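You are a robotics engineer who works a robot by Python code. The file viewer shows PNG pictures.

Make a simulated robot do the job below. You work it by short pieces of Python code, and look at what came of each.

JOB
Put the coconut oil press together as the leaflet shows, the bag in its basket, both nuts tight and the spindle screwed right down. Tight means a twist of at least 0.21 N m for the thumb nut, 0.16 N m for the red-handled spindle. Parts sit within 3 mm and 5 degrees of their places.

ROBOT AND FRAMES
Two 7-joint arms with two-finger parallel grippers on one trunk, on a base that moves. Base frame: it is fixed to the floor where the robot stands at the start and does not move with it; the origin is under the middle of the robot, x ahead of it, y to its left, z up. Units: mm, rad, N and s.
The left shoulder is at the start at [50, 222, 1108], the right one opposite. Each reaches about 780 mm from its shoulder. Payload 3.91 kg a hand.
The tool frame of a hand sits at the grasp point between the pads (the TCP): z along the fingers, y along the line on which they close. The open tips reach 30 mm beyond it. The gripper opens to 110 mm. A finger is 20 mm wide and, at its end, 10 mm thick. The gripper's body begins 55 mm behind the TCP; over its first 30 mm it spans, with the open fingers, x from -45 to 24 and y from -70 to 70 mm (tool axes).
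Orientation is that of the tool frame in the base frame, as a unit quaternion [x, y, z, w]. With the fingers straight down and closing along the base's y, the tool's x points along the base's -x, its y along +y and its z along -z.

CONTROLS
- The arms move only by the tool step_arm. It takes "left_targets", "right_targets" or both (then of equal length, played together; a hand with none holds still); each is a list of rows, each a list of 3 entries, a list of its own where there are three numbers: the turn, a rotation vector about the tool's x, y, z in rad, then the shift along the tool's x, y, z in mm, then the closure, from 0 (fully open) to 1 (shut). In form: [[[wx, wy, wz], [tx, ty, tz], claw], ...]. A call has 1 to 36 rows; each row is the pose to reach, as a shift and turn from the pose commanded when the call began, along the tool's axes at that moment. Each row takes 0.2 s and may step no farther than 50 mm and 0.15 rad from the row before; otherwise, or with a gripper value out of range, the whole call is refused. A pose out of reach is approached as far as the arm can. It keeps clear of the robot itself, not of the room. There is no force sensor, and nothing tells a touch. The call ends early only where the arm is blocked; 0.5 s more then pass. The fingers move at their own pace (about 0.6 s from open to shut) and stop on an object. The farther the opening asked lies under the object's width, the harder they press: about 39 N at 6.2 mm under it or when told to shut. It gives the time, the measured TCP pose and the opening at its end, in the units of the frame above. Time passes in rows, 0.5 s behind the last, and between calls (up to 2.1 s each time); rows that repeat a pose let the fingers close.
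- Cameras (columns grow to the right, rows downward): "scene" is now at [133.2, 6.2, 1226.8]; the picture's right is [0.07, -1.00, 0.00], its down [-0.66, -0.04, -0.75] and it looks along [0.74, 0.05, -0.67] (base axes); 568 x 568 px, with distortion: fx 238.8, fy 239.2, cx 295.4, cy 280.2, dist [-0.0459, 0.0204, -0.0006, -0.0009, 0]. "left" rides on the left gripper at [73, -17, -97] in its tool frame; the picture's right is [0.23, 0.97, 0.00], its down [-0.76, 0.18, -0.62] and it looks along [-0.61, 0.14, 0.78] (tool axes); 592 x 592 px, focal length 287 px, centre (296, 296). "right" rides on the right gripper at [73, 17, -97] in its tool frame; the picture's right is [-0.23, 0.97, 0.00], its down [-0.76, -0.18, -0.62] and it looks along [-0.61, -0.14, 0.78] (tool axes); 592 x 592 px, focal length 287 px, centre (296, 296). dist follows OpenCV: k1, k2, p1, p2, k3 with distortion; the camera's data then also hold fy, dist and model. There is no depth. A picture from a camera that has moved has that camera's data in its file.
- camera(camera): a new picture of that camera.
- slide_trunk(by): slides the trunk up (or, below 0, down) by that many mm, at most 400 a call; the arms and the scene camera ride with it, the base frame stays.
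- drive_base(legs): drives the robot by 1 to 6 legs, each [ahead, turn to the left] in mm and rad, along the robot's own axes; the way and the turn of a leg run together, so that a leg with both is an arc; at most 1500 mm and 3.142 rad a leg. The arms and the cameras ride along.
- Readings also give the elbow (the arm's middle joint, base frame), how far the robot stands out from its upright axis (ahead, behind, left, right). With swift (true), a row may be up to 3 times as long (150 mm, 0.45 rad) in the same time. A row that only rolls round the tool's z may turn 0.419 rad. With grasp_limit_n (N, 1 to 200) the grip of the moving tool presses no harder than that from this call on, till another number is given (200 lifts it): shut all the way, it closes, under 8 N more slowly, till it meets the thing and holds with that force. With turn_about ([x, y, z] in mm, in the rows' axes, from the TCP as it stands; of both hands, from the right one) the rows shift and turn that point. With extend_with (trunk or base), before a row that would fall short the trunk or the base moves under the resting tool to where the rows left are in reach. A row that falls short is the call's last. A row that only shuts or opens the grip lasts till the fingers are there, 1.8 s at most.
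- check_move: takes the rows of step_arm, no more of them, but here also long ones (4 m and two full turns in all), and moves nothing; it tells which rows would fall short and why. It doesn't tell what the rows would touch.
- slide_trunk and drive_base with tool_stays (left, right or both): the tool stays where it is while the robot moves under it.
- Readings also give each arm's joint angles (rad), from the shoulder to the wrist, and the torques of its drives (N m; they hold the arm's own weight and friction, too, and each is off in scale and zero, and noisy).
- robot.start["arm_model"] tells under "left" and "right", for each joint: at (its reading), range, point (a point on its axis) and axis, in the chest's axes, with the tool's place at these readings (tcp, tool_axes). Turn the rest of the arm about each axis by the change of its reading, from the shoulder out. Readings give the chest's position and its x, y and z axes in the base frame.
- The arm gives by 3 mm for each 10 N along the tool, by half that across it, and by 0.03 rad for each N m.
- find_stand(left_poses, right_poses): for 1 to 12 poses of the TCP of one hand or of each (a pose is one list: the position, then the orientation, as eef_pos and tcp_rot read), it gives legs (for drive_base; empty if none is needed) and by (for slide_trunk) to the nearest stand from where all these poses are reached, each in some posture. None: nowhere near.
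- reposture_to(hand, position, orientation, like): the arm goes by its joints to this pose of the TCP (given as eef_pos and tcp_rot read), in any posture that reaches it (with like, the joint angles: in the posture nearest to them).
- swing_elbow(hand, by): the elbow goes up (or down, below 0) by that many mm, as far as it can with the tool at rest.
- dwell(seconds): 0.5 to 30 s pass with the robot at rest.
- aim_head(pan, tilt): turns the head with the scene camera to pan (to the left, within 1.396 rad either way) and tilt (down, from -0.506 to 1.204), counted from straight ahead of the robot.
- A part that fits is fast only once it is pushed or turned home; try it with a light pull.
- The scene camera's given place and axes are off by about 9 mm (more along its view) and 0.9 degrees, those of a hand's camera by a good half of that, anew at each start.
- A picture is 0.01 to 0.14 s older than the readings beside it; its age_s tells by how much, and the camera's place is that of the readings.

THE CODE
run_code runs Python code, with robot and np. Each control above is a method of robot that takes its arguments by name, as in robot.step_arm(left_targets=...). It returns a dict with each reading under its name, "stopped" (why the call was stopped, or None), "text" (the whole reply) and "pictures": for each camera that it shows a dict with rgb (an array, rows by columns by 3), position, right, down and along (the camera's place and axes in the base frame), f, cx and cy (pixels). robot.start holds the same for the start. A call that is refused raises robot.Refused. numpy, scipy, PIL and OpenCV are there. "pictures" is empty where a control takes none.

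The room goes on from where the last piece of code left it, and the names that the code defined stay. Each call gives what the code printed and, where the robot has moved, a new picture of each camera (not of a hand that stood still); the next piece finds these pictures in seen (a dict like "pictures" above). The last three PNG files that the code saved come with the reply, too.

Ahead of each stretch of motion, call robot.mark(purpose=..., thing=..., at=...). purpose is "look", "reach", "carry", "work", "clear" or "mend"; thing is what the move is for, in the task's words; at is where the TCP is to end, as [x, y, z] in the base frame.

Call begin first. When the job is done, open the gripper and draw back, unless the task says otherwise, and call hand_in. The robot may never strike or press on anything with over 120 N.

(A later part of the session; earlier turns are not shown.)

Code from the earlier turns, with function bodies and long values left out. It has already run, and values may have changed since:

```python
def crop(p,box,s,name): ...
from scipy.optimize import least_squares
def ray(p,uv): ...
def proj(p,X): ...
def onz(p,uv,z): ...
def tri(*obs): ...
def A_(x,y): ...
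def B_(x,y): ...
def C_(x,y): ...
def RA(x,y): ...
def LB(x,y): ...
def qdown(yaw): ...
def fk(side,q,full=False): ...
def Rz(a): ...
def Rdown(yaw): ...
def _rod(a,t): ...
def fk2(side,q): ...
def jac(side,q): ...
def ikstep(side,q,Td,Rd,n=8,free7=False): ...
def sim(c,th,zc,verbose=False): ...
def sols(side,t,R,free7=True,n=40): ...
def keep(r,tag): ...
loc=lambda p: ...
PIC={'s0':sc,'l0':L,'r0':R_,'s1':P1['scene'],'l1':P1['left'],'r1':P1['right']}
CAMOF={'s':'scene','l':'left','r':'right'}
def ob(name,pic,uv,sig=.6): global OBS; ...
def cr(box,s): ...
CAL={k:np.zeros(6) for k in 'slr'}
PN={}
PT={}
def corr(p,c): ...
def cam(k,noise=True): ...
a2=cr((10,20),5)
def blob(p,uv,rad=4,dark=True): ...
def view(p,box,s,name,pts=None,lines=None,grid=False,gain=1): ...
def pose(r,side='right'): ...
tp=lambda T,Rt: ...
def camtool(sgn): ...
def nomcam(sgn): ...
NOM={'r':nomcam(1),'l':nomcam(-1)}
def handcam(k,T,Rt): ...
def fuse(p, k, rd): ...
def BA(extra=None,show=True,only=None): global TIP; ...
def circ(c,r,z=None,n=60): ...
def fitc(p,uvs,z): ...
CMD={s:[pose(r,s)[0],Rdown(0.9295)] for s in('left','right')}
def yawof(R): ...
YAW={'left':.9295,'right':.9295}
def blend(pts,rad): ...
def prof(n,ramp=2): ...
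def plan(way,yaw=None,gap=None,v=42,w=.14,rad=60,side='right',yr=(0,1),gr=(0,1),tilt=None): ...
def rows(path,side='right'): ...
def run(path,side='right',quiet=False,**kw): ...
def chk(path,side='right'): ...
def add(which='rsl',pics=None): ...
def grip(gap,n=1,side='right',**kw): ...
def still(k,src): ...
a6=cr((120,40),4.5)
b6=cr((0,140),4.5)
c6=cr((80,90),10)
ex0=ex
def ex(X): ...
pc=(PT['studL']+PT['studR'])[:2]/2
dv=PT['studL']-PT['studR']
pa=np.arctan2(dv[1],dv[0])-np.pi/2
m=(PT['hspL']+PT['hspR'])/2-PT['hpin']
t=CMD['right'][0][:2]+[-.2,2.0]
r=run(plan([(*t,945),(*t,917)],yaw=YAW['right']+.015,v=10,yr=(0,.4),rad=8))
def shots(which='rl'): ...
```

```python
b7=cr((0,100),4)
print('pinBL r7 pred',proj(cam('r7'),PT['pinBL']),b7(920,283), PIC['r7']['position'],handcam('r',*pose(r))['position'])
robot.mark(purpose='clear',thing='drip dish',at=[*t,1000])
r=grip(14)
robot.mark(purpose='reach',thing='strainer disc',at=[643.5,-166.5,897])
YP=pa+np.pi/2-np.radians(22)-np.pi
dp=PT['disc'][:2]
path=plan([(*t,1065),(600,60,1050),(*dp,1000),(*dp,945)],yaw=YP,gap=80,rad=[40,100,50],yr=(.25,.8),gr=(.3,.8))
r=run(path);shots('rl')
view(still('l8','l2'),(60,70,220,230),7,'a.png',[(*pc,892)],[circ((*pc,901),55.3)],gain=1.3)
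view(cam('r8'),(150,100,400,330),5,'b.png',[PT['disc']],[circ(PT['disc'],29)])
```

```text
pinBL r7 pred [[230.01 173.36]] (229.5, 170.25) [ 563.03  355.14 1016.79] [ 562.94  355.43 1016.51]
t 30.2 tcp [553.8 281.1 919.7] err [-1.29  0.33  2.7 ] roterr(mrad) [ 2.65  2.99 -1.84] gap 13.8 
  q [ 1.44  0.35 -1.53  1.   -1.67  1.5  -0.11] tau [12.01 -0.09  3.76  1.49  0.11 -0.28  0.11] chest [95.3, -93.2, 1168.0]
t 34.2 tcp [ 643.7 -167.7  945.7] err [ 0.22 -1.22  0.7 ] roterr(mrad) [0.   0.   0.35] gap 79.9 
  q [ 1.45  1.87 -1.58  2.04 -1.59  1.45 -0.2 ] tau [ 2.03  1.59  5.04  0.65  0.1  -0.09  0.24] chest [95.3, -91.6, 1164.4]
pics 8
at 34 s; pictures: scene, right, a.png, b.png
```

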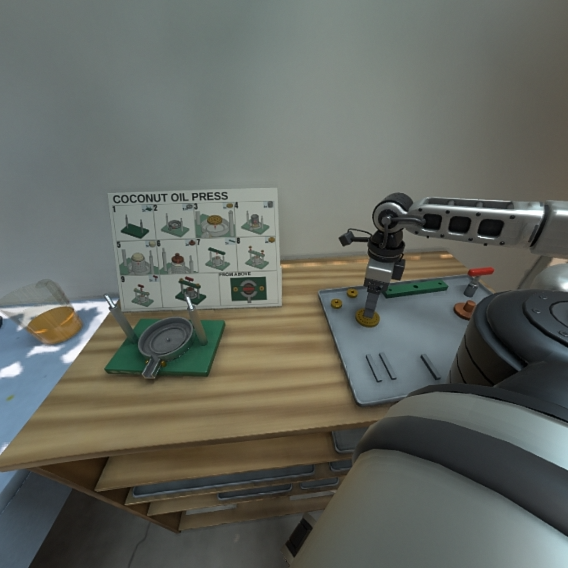

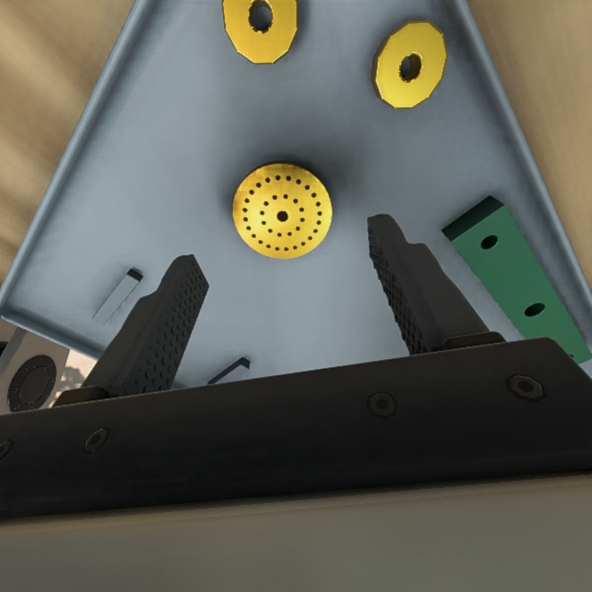

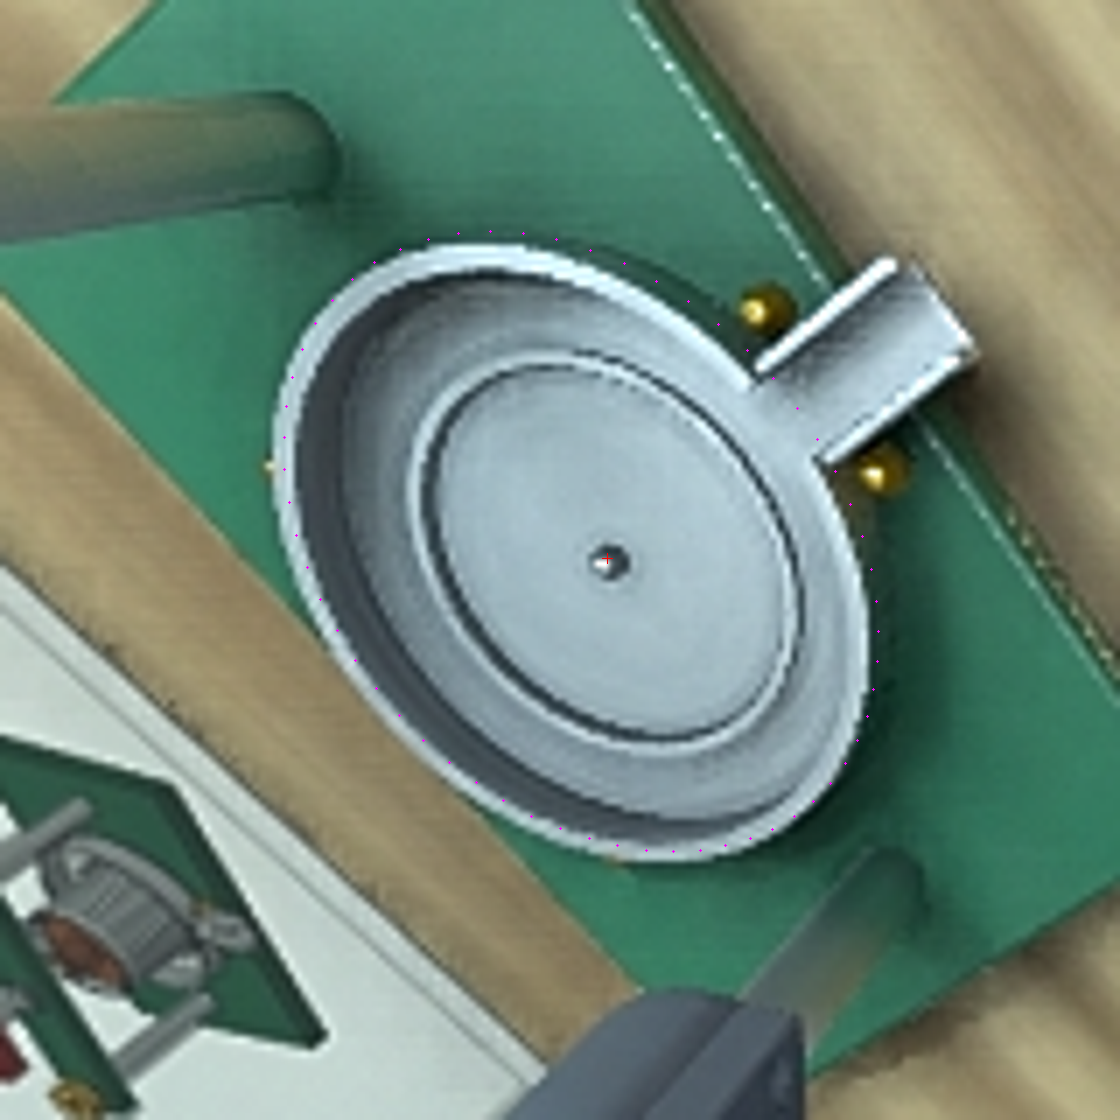

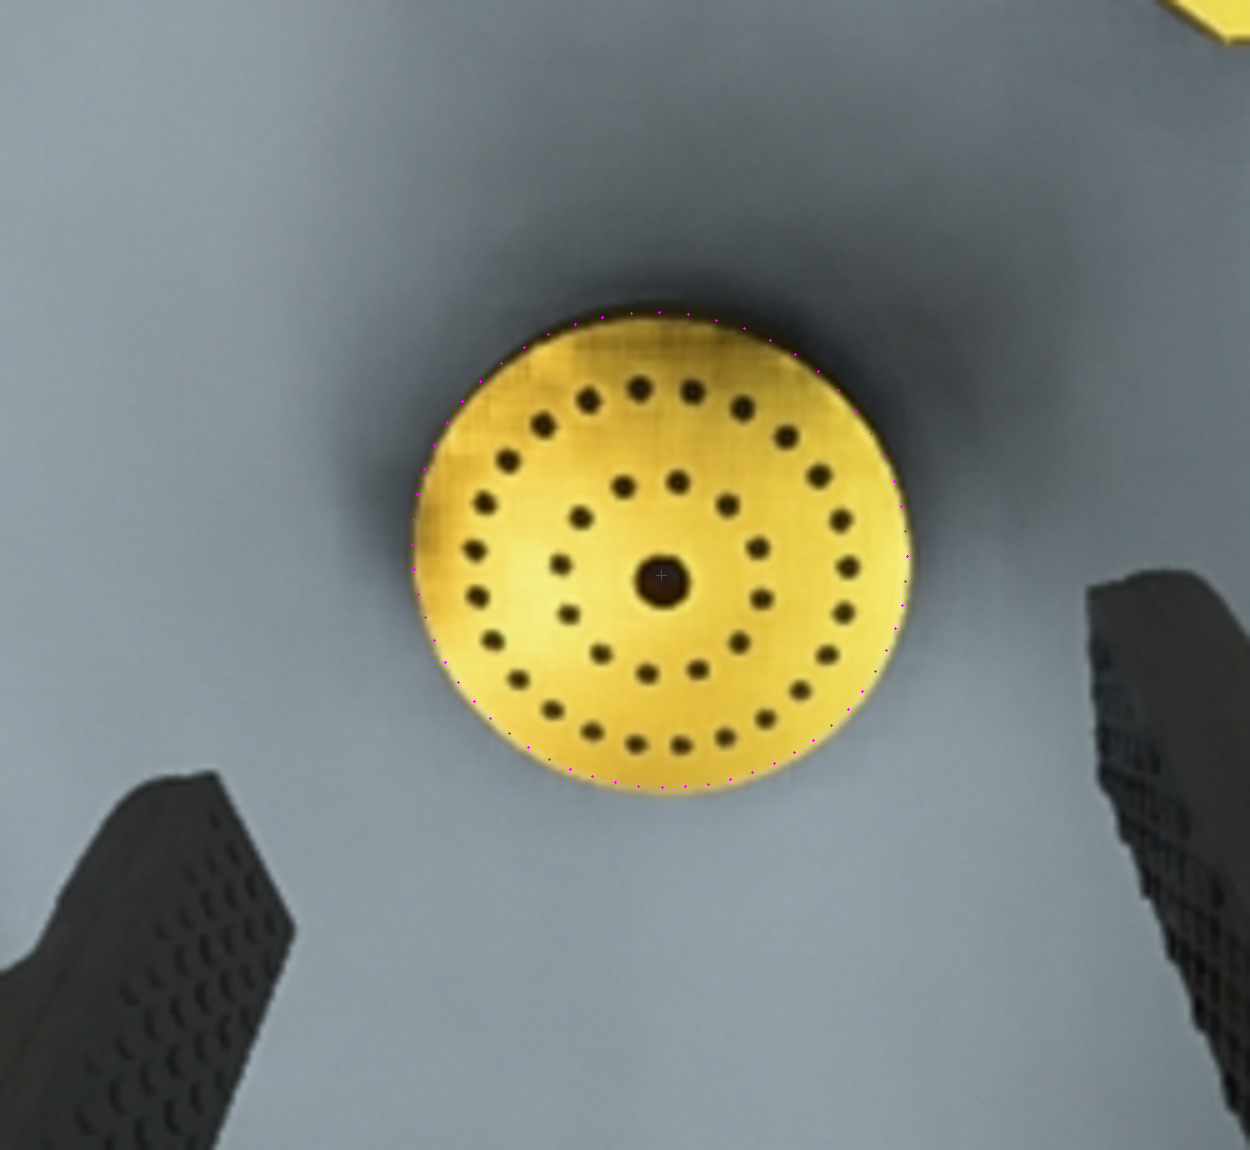

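```python
l7c=cr((60,70),7)
ob('pinBL','r7',b7(920,283),.4);ob('spin','r7',b7(714,704),.4);ob('spin','l2',l7c(611,560),.4)
ob('sspL','r7',b7(27,793),.6);ob('sspL','l2',l7c(982,350),.6);ob('sspR','r7',b7(133,888),.6);ob('sspR','l2',l7c(897,256),.6)
ob('disc','r8',cr((150,100),5)(663,581),.3)
view(cam('r8'),(200,0,560,340),3.5,'a.png',[PT[k] for k in('nut1','nut2','bhL','bhC')])
BA(ex,only=['spin','sspL','sspR','hpin','hspL','hspR','disc','pinBL'])
print(PN['r7'],PN['r8'])
for k in('l2','l6','l7','l8'):
    p=PIC[k];print(k,p['position'],[blob(p,uv,3,False).round(2) for uv in[(168,114),(185,138)]])
view(still('l7','l2'),(60,70,220,230),7,'b.png',[PT['spin']],[circ(PT['spin'],55.3,901.5)],gain=1.3)
view(cam('r7'),(0,100,330,380),4,'c.png',None,[circ(PT['spin'],55.3,901.5),circ(PT['spin'],55.3,880.7),circ(PT['spin'],34,888.5),circ(PT['spin'],34,884)])
```

```text
s [ -2.16  -4.64 -10.  ] [ 0.13 -0.1   0.38]
l [-1.93 -1.02  7.18] [0.12 0.44 0.51]
r [5.84 0.22 7.31] [-0.25  0.57 -0.14]
tip [ 9.43 56.56 27.62] cost 57.99866189453563 [[0.2, -0.0], [-0.7, 0.1], [-0.0, -0.3], [0.2, 0.3], [-0.1, 0.6], [0.1, 0.2], [-0.3, -0.7], [0.1, -0.3]]
disc [ 643.4  -166.67  875.73] {'s0': 0.3, 'l0': 0.3, 'r0': 0.2, 'l1': 0.2, 'r2': 0.1, 's3': 0.1, 'r8': 0.0}
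hpin [502.12 271.99 937.7 ] {'r6': 0.0, 'l2': 0.0}
hspL [412.63 272.4  940.91] {'r6': 0.4, 'l2': 0.9}
hspR [415.4  255.41 941.96] {'r6': 0.1, 'l2': 0.2}
pinBL [540.09 320.25 893.31] {'s0': 0.4, 'l0': 0.9, 'r2': 0.1, 's2': 0.2, 'l2': 0.5, 'r6': 0.1, 'r7': 0.2}
spin [501.66 273.49 891.95] {'r7': 0.1, 'l2': 0.2}
sspL [411.78 272.29 896.19] {'r7': 0.4, 'l2': 1.4}
sspR [415.33 255.61 897.29] {'r7': 0.3, 'l2': 0.8}
[ 0.14  0.5   0.25 -0.   -0.    0.  ] [-0.16 -0.31 -0.09  0.   -0.   -0.  ]
l2 [ 275.4  272.4 1344.6] [array([167.64, 113.91]), array([184.47, 137.14])]
l6 [ 275.3   272.44 1344.66] [array([169.07, 115.49]), array([183.81, 136.56])]
l7 [ 273.26  270.62 1344.96] [array([167.61, 114.21]), array([184.64, 137.5 ])]
l8 [ 274.33  270.62 1344.96] [array([167.58, 113.93]), array([184.51, 137.19])]
at 34 s; pictures: a.png, b.png, c.png
```

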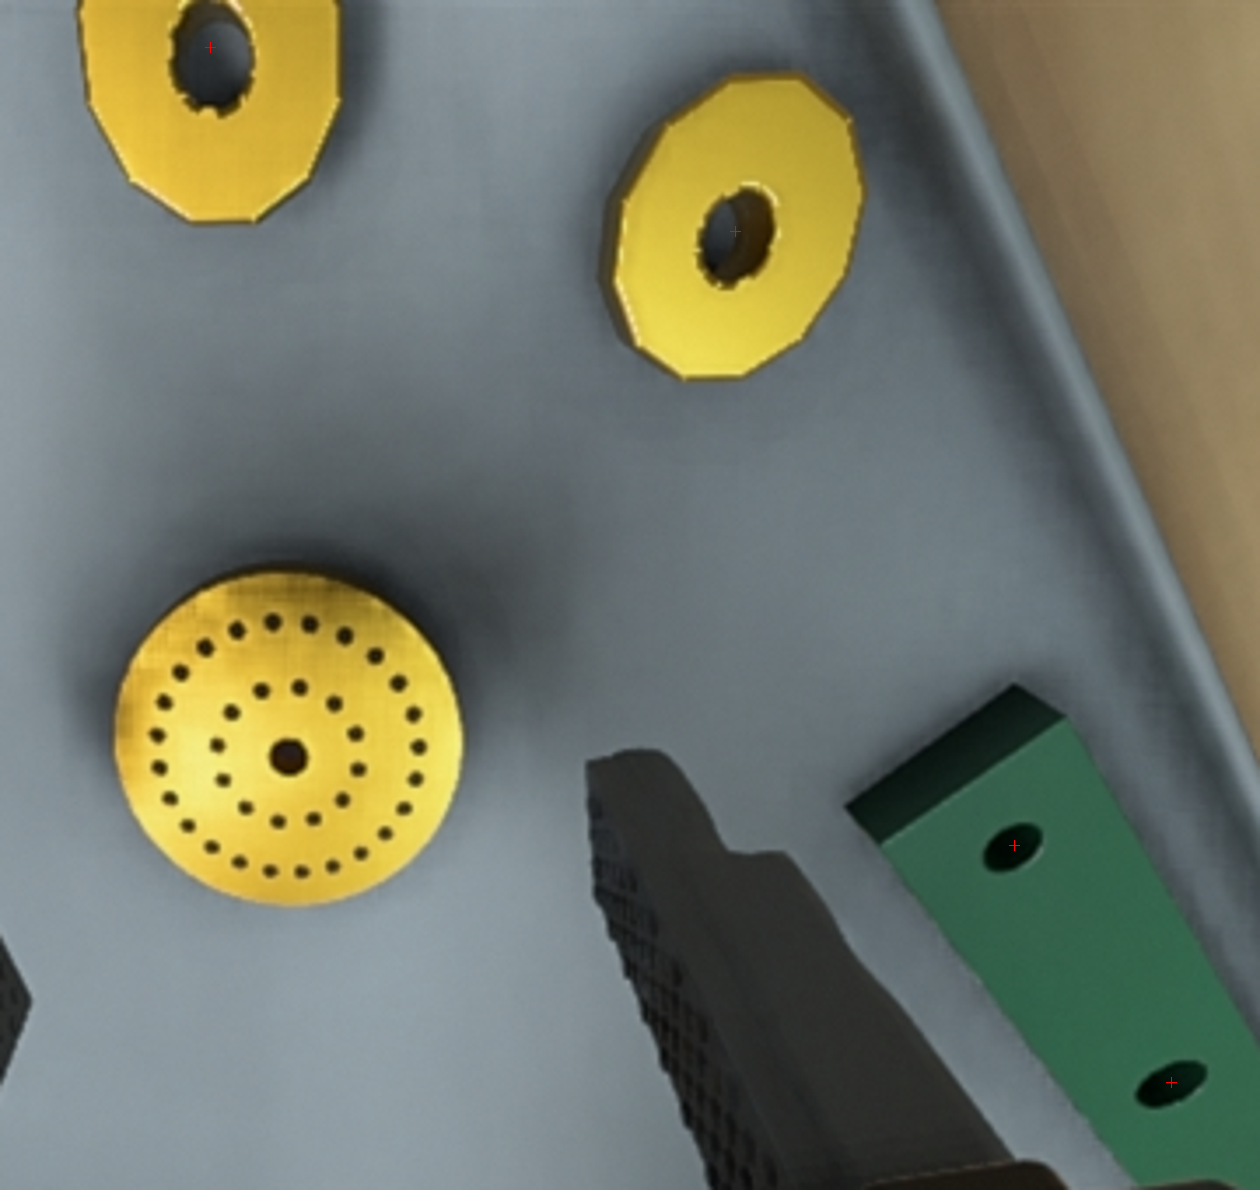

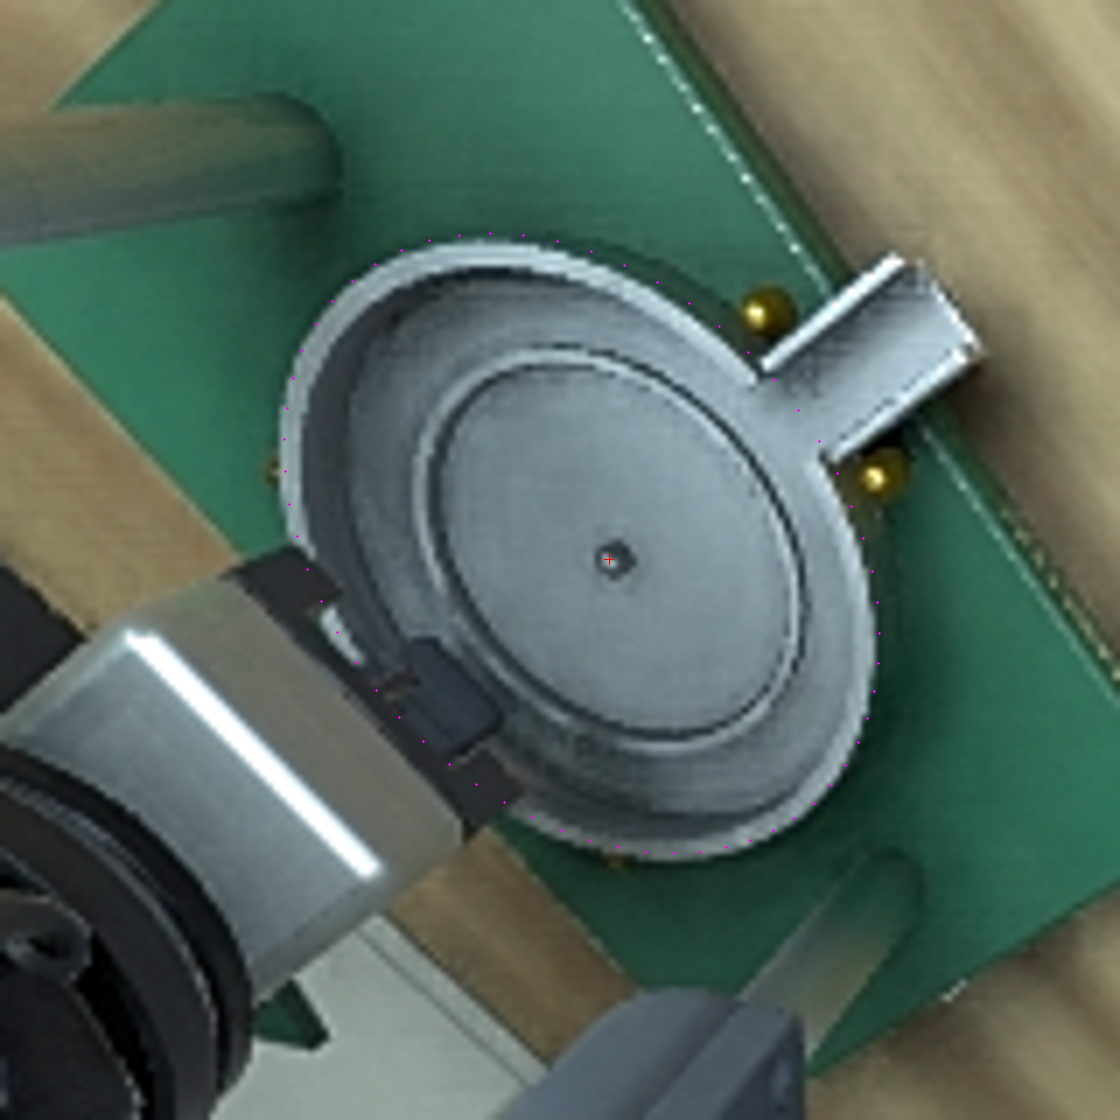

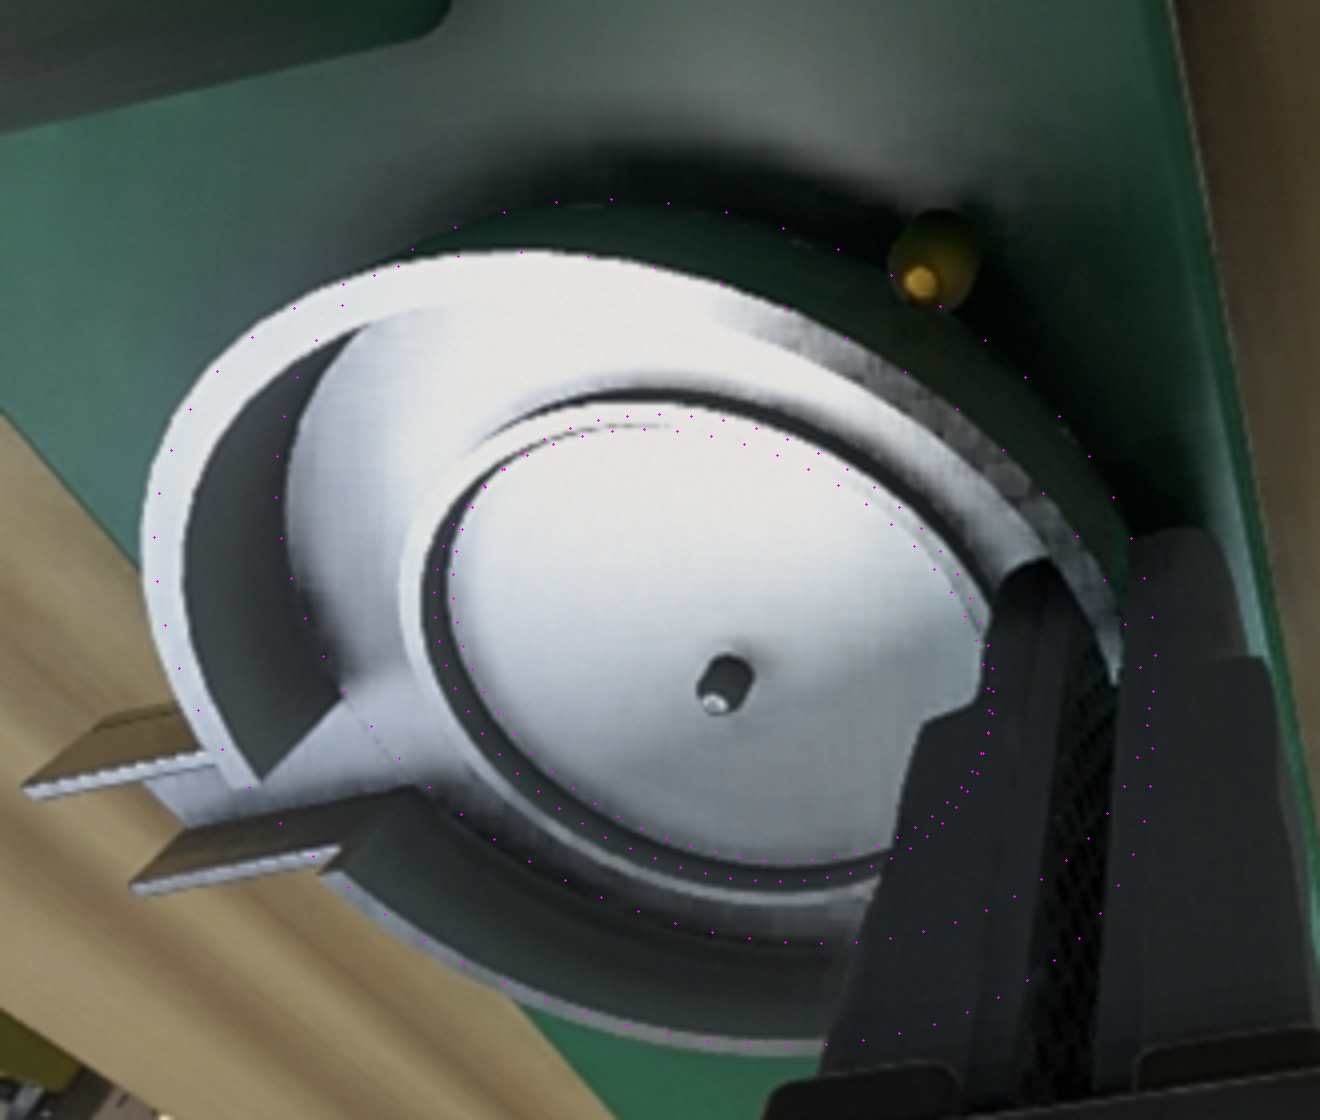

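```python
a8=cr((200,0),3.5)
ob('nut1','r8',a8(212,57),.5);ob('nut2','r8',a8(737,236),.5);ob('bhL','r8',a8(1012,847),.4);ob('bhC','r8',a8(1172,1084),.5)
BA(ex,only=['nut1','nut2','bhL','bhC','disc'])
r8=cam('r8')
def vert(p,uv,xy):
    o,d=ray(p,uv);s=((np.array(xy)[:2]-o[:2])@d[:2])/(d[:2]@d[:2]);return (o+s*d)[2]
for tp_,bt in[((883,845),(846,806)),((1067,716),(1015,684))]:
    X=onz(r8,a8(*tp_),PT['bhL'][2]);print(X,vert(r8,a8(*bt),X))
dp=PT['disc'][:2]+[0,.8]
r=run(plan([(*dp,920),(*dp,900.8)],gap=70,v=18,rad=10))
r=grip(0);shots('r')
view(cam('r9'),(170,150,400,370),5,'b.png',[PT['disc']],[circ(PT['disc'],29)])
```

```text
s [ -2.1   -4.59 -10.04] [ 0.13 -0.11  0.38]
l [-1.95 -1.05  7.15] [0.11 0.44 0.51]
r [5.84 0.22 7.24] [-0.24  0.57 -0.14]
tip [ 9.43 56.59 27.66] cost 58.51985563229842 [[0.3, -0.0], [-0.7, 0.1], [-0.1, -0.3], [0.1, 0.3], [-0.1, 0.6], [0.0, 0.3], [-0.3, -0.7], [0.1, -0.3]]
bhC [ 769.31 -311.89  883.92] {'s0': 0.3, 'l0': 0.1, 'l1': 0.4, 'r3': 0.2, 's3': 0.1, 'r4': 0.2, 'r8': 0.2}
bhL [ 746.17 -237.42  883.89] {'s0': 0.1, 'l0': 0.3, 'l1': 0.2, 's3': 0.2, 'r8': 0.2}
disc [ 643.42 -166.71  875.68] {'s0': 0.3, 'l0': 0.3, 'r0': 0.1, 'l1': 0.2, 'r2': 0.1, 's3': 0.1, 'r8': 0.0}
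nut1 [678.58 -89.77 882.4 ] {'s0': 0.5, 'r0': 0.0, 'l1': 0.2, 'r2': 0.2, 's3': 0.1, 'r8': 0.0}
nut2 [ 725.98 -133.2   882.39] {'s0': 0.3, 'l1': 0.2, 'r2': 0.2, 's3': 0.1, 'r8': 0.0}
[ 726.66 -226.24  883.89] 868.6025354663293
[ 756.14 -216.65  883.89] 868.9395897637257
t 35.4 tcp [ 643.4 -165.1  901.2] err [-0.02  0.81  0.4 ] roterr(mrad) [-1.21  1.6   0.35] gap 71.7 
  q [ 1.38  1.83 -1.68  2.   -1.65  1.29 -0.18] tau [ 1.98  1.35  5.02  0.42  0.02 -0.13  0.07] chest [95.3, -91.7, 1164.4]
t 36.3 tcp [ 643.4 -165.   901.2] err [-0.02  0.91  0.4 ] roterr(mrad) [-1.21  1.6   0.35] gap 56.8 
  q [ 1.38  1.83 -1.68  2.   -1.65  1.29 -0.18] tau [ 1.97  1.96  5.26  0.6   0.16 -0.11  0.14] chest [95.2, -91.7, 1164.4]
pics 9
at 36 s; pictures: scene, right, b.png
```

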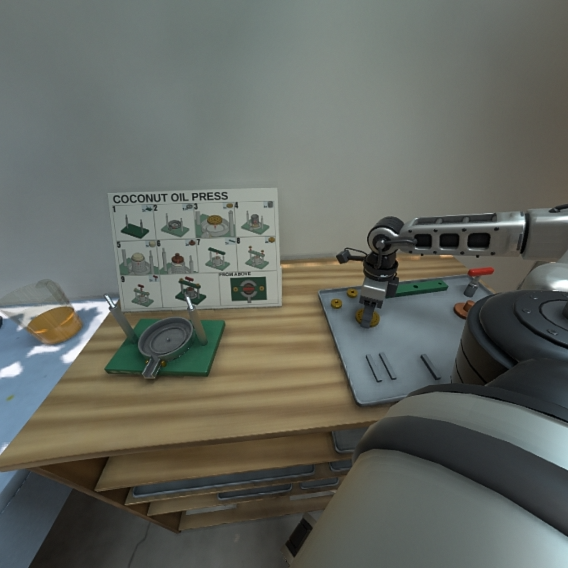

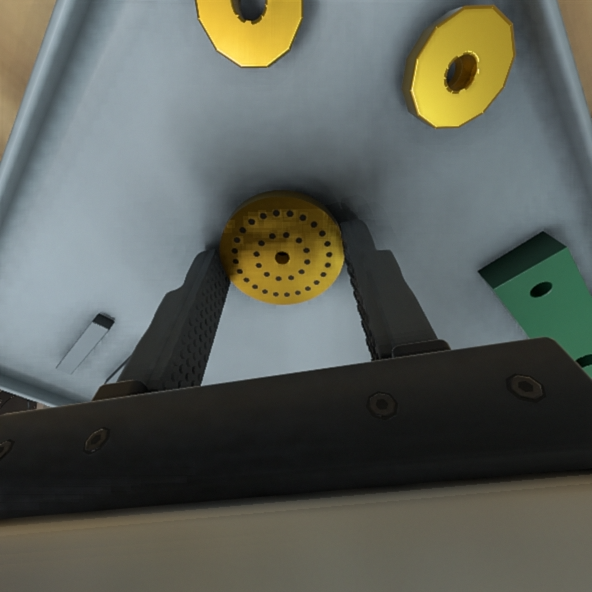

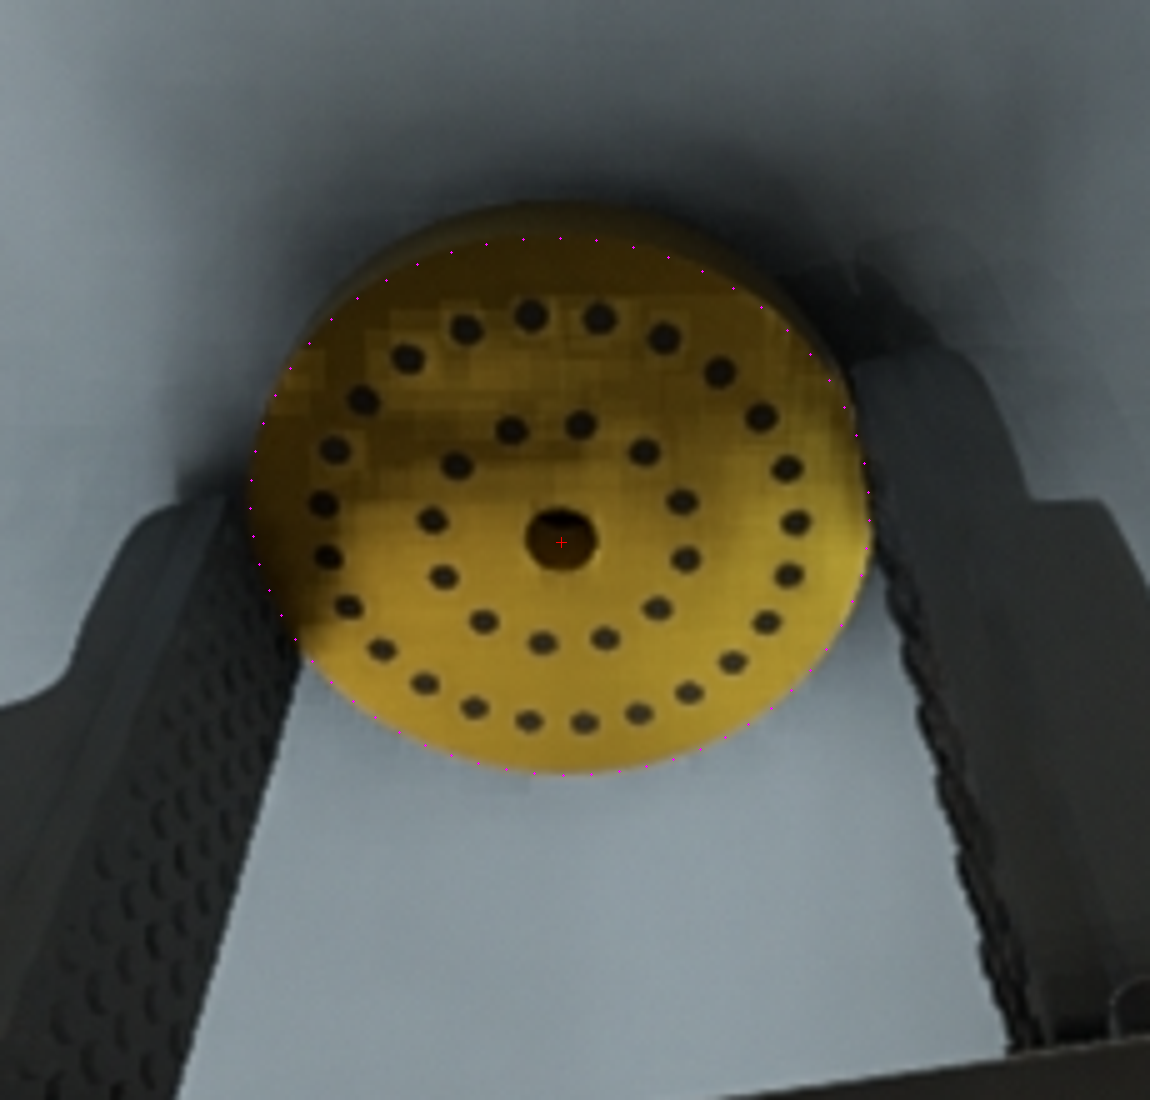

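```python
def intool(uv,z):
    return onz(corr(NOM['r'],CAL['r']),uv,z)
hd=intool(cr((170,150),5)(562,540),25.5);print('disc in tool',hd)
dc=np.array([502.6,273.6]);t=dc-(Rdown(YP)@hd)[:2];print(t)
robot.mark(purpose='carry',thing='strainer disc onto the pin in the dish',at=[*t,920])
r=run(plan([(*dp,1000),(560,70,1070),(*t,1075),(*t,936)],rad=[70,120,35]));shots('rl')
view(cam('r10'),(100,60,480,400),3.5,'a.png',[PT[k] for k in('pinFR','pinFL','pinBL','pinBR')],[circ(dc,55.3,903.5),circ(dc,34.5,890),circ(dc,37.3,890)],gain=1.3)
view(still('l10','l2'),(60,70,220,230),7,'b.png',[(*dc,910.5)],[circ(dc,29,910.5)],gain=1.3)
```

```text
disc in tool [-0.78  0.29 25.5 ]
[502.53 274.43]
t 40.6 tcp [503.2 274.2 933.9] err [ 0.67 -0.23 -2.1 ] roterr(mrad) [-1.21  1.6   0.35] gap 56.8 
  q [ 1.49  0.37 -1.56  1.23 -1.64  1.52  0.49] tau [14.81 -0.93  5.53  0.32  0.06 -0.08  0.09] chest [95.3, -91.6, 1164.0]
pics 10
at 41 s; pictures: scene, right, a.png, b.png
```

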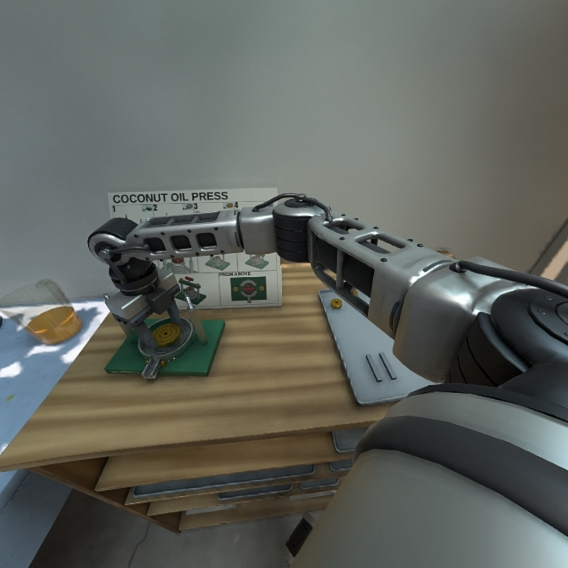

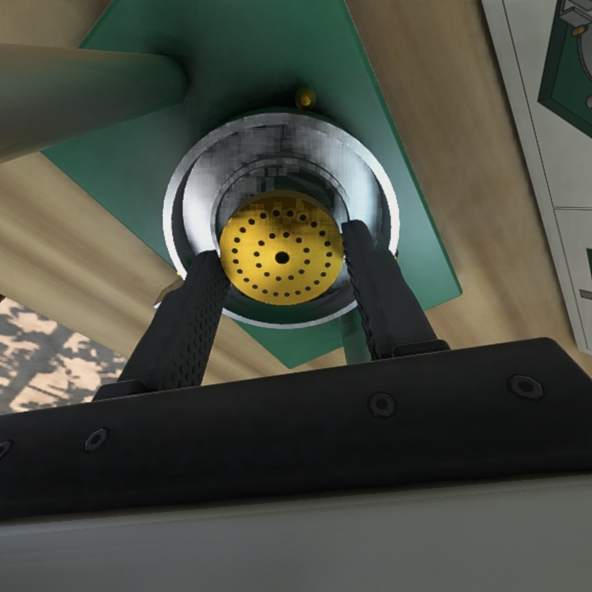

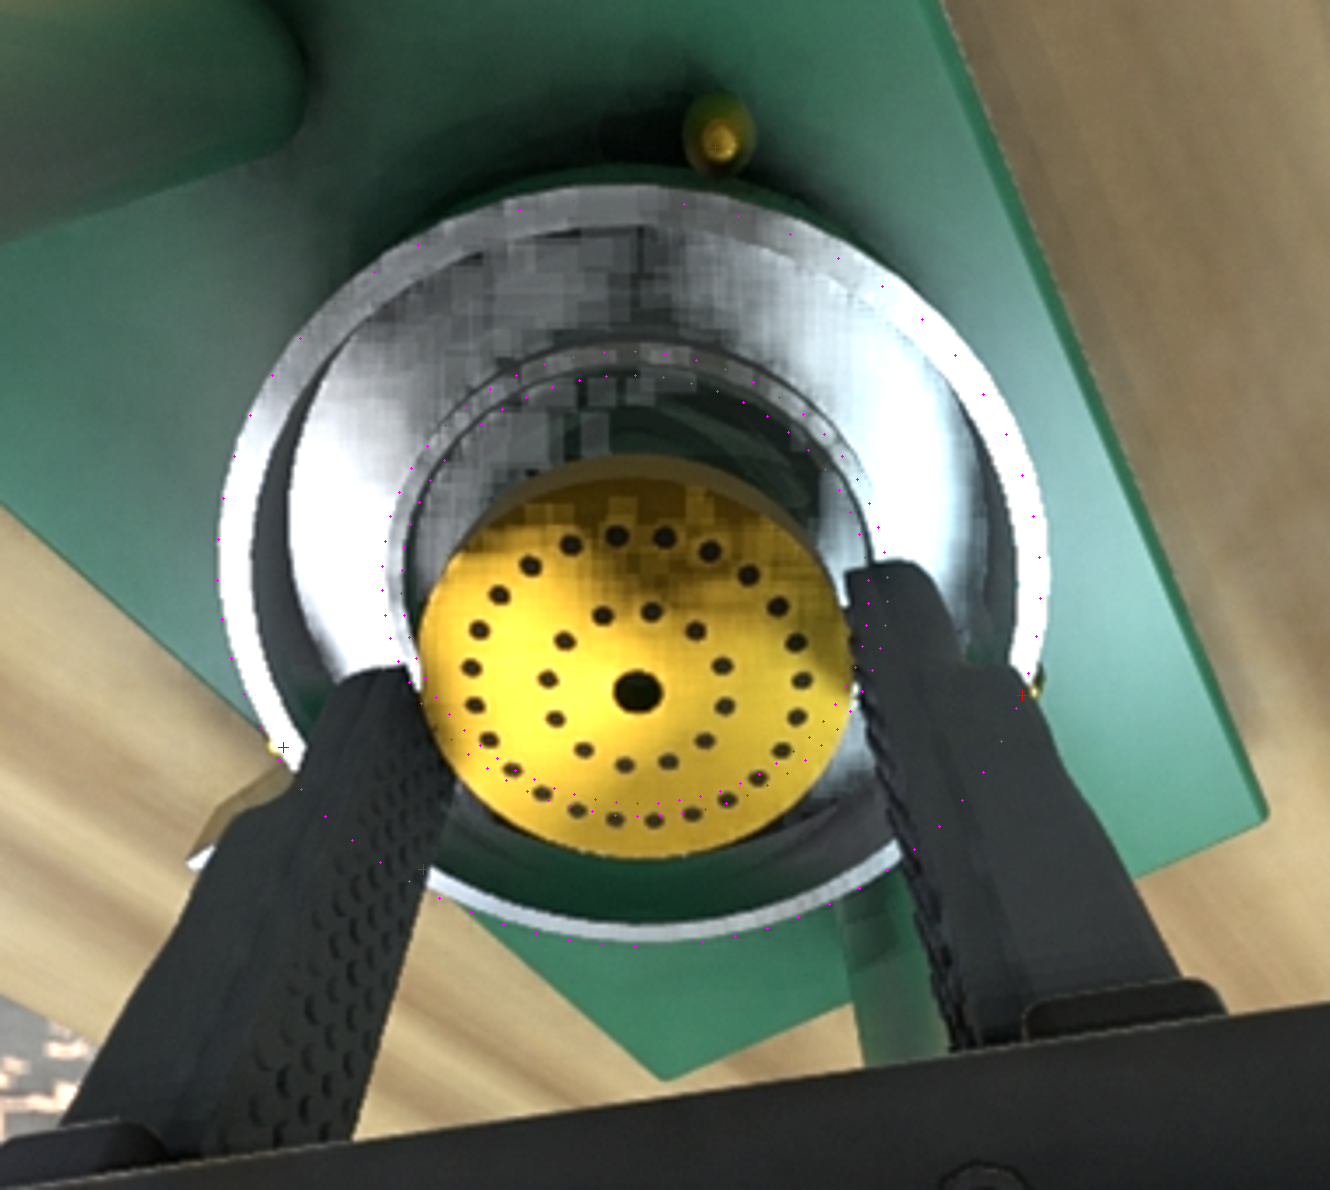

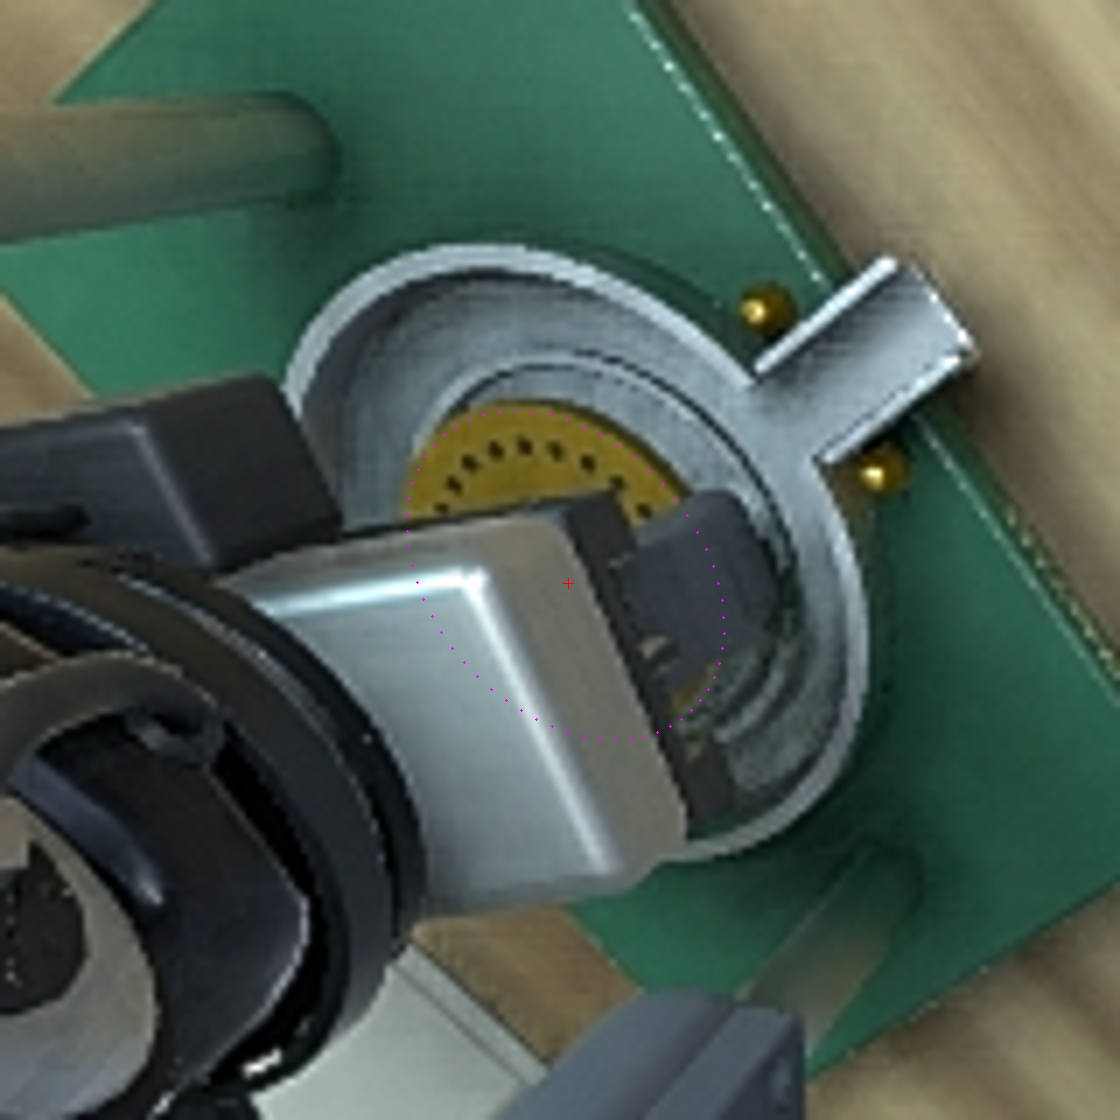

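```python
from scipy.ndimage import map_coordinates,gaussian_filter
def edges(p,c,R,z,k=4,angs=None,pol=0,ch=None,mask=None,n=120,thr=6):
    g=p['rgb'].astype(float);g=g.mean(2) if ch is None else g@np.array(ch,float);g=gaussian_filter(g,.6)
    a=np.linspace(0,2*np.pi,n,endpoint=False)
    U=proj(p,np.c_[c[0]+R*np.cos(a),c[1]+R*np.sin(a),np.full(n,z)]);Tn=np.roll(U,-1,0)-np.roll(U,1,0);N=np.c_[Tn[:,1],-Tn[:,0]];N/=np.linalg.norm(N,axis=1)[:,None]
    N*=np.sign(((U-U.mean(0))*N).sum(1))[:,None];out=[]
    s=np.arange(-k,k+.01,.1)
    for u,nn in zip(U,N):
        ia=np.degrees(np.arctan2(*(u-U.mean(0))[::-1]))%360   # image angle: 0 right, 90 down
        if angs and not any((lo<=ia<=hi) if lo<hi else (ia>=lo or ia<=hi) for lo,hi in angs):continue
        f=lambda o:map_coordinates(g,[u[1]+(s+o)*nn[1],u[0]+(s+o)*nn[0]],order=3 if 0 else 1)
        dg=f(.7)-f(-.7);dg=np.abs(dg) if pol==0 else dg*pol
        i=dg.argmax()
        if dg[i]<thr or i in(0,len(s)-1):continue
        w=np.maximum(0,dg-.6*dg[i])*(abs(s-s[i])<1.5);out.append(u+nn*(w@s)/w.sum())
    return np.array(out)
def fitcirc(p,E,z,R=None):
    X=np.array([onz(p,uv,z)[:2] for uv in E]);c0=X.mean(0)
    s=least_squares(lambda x:np.linalg.norm(X-x[:2],axis=1)-(x[2] if R is None else R),[*c0,R or np.linalg.norm(X-c0,axis=1).mean()],loss='cauchy',f_scale=.3)
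    return s.x[:2],round(s.x[2],2),round(float(np.median(abs(s.fun))),2),len(E)
a10=cr((100,60),3.5)
ob('pinBL','r10',a10(718,143),.4);ob('cBR','r10',a10(1268,820),.7);ob('cFR','r10',a10(667,1081),.7)
BA(ex,only=['pinBL','cBR','cFR']);print(PN['r10'])
r10=cam('r10');E10=edges(r10,dc+[0,1.5],55.8,903.5,4,[(165,10),(55,120)],pol=-1)
for z in(901,902.5,904):print(z,fitcirc(r10,E10,z))
E7=edges(cam('r7'),PT['spin'],55.8,902.5,4,[(175,290),(80,130)],pol=-1)
for z in(901,902.5,904):print('r7',z,fitcirc(cam('r7'),E7,z))
l8=still('l8','l2');E8=edges(l8,dc,55.5,902.5,2,[(0,300)],pol=-1)
for z in(901,902.5,904):print('l8',z,fitcirc(l8,E8,z))
T,Rt=pose(r);print('disc now',onz(r10,a10(638,692),r10['position'][2]-(corr(NOM['r'],CAL['r'])['position'][2]*-1+25.5)))
```

```text
s [ -2.19  -4.61 -10.01] [ 0.13 -0.09  0.38]
l [-1.92 -1.04  7.22] [0.11 0.43 0.52]
r [5.92 0.2  7.34] [-0.26  0.54 -0.13]
tip [ 9.42 56.54 27.61] cost 59.596877480326086 [[0.3, -0.0], [-0.7, 0.1], [-0.1, -0.3], [0.1, 0.3], [-0.1, 0.6], [0.1, 0.3], [-0.3, -0.7], [0.1, -0.4]]
cBR [581.5  177.57 880.07] {'s0': 0.4, 'l0': 0.2, 'r2': 0.4, 's2': 0.2, 'r6': 0.7, 'r10': 0.5}
cFR [445.03 162.69 879.97] {'s0': 0.8, 'l0': 0.1, 'l2': 1.0, 'r2': 1.1, 's2': 1.4, 'r10': 0.3}
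pinBL [540.17 320.34 893.32] {'s0': 0.4, 'l0': 0.9, 'r2': 0.1, 's2': 0.2, 'l2': 0.5, 'r6': 0.1, 'r7': 0.1, 'r10': 0.1}
[-0.19  0.1   0.31 -0.   -0.    0.  ]
901 (array([502.65, 273.14]), np.float64(56.42), 0.05, 69)
902.5 (array([503.12, 273.85]), np.float64(55.75), 0.05, 69)
904 (array([503.59, 274.55]), np.float64(55.07), 0.05, 69)
r7 901 (array([500.69, 272.07]), np.float64(56.88), 0.04, 49)
r7 902.5 (array([501.62, 273.12]), np.float64(56.11), 0.04, 49)
r7 904 (array([502.54, 274.17]), np.float64(55.33), 0.04, 49)
l8 901 (array([505.21, 274.06]), np.float64(55.53), 0.07, 104)
l8 902.5 (array([504.43, 274.07]), np.float64(55.34), 0.07, 104)
l8 904 (array([503.65, 274.07]), np.float64(55.15), 0.07, 104)
disc now [502.51 272.36 908.88]
at 41 s; pictures: none, as the robot has not moved
```

```python
t=CMD['right'][0][:2]+[.9,1.8]
r=run(plan([(*t,931),(*t,921.5)],v=5,rad=3));shots('rl')
ob('pinBL','r11',blob(PIC['r11'],proj(cam('r11'),PT['pinBL'])[0],4,False),.6)
r11=cam('r11');E=edges(r11,(503.5,274.2),55.3,903.3,5,[(165,10),(55,120)],pol=-1);print('dish',fitcirc(r11,E,903.3))
print('disc',onz(r11,blob(r11,(282,257),10),r11['position'][2]-116.9))
view(r11,(170,130,400,360),5,'a.png',None,gain=1.3)
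```

```text
t 41.7 tcp [501.7 275.2 920.3] err [-1.73 -1.03 -1.2 ] roterr(mrad) [-1.21  1.6   0.35] gap 56.8 
  q [ 1.46  0.36 -1.57  1.2  -1.65  1.5   0.48] tau [14.9  -1.11  5.57  0.9   0.09 -0.06  0.14] chest [95.3, -91.6, 1164.0]
pics 11
dish (array([502.01, 273.12]), np.float64(55.93), 0.04, 85)
disc [501.54 273.68 895.13]
at 42 s; pictures: scene, right, a.png
```

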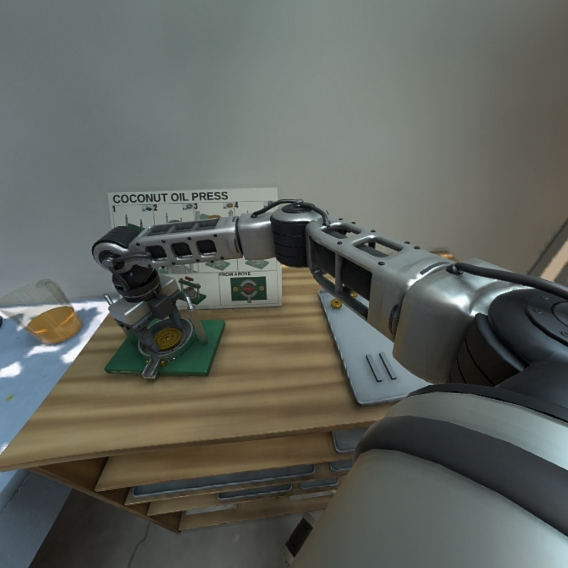

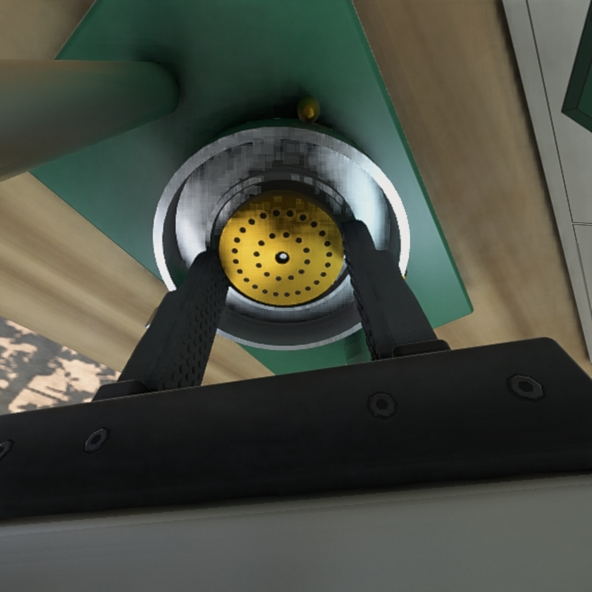

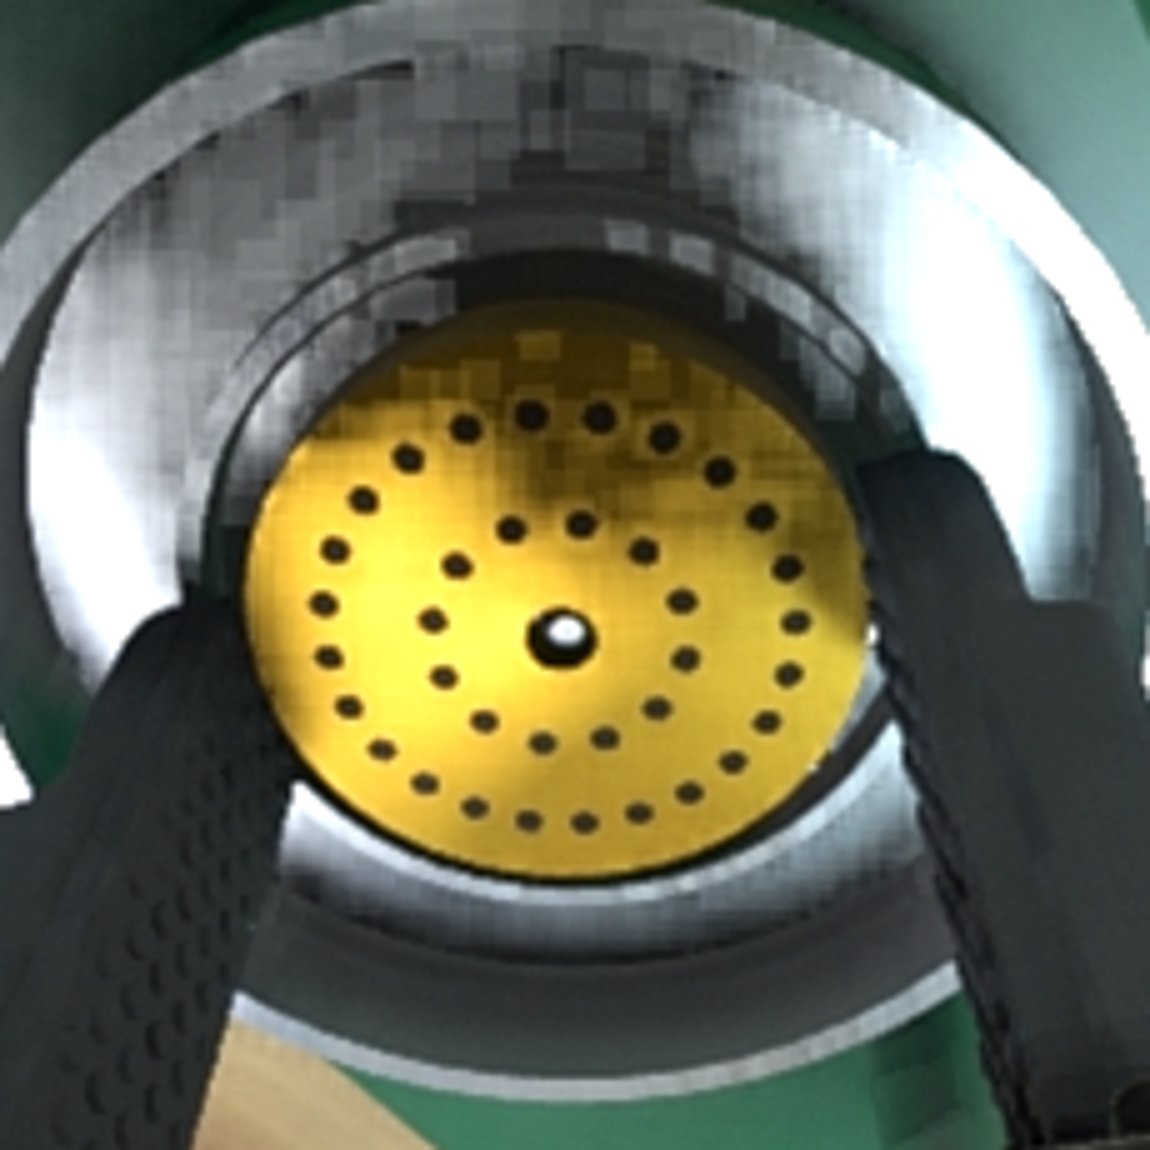

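```python
robot.mark(purpose='clear',thing='strainer disc',at=[*t,1000])
r=grip(66);shots('r')
view(cam('r12'),(170,130,400,360),5,'a.png',None,gain=1.3)
bp=np.array([597.8,-451.]);print(PT['baskettop'])
path=plan([(*t,1068),(600,40,1050),(670,-260,1030),(*bp,1020),(*bp,990)],gap=88,rad=[35,120,120,25],gr=(.2,.7));chk(path)
chk(plan([(*t,1068),(600,40,1050),(670,-260,1030),(*bp,1020),(*bp,938)],gap=88,rad=[35,120,120,25],gr=(.2,.7)))
```

```text
t 42.3 tcp [501.8 275.3 920.3] err [-1.63 -0.93 -1.2 ] roterr(mrad) [-1.21  1.6   0.35] gap 65.6 
  q [ 1.46  0.36 -1.57  1.2  -1.65  1.5   0.48] tau [14.45 -0.96  5.3   0.67  0.14 -0.03  0.15] chest [95.2, -91.6, 1164.0]
pics 12
[ 597.9  -450.13  933.44]
24 every row is in reach
26 every row is in reach
at 42 s; pictures: scene, right, a.png
```

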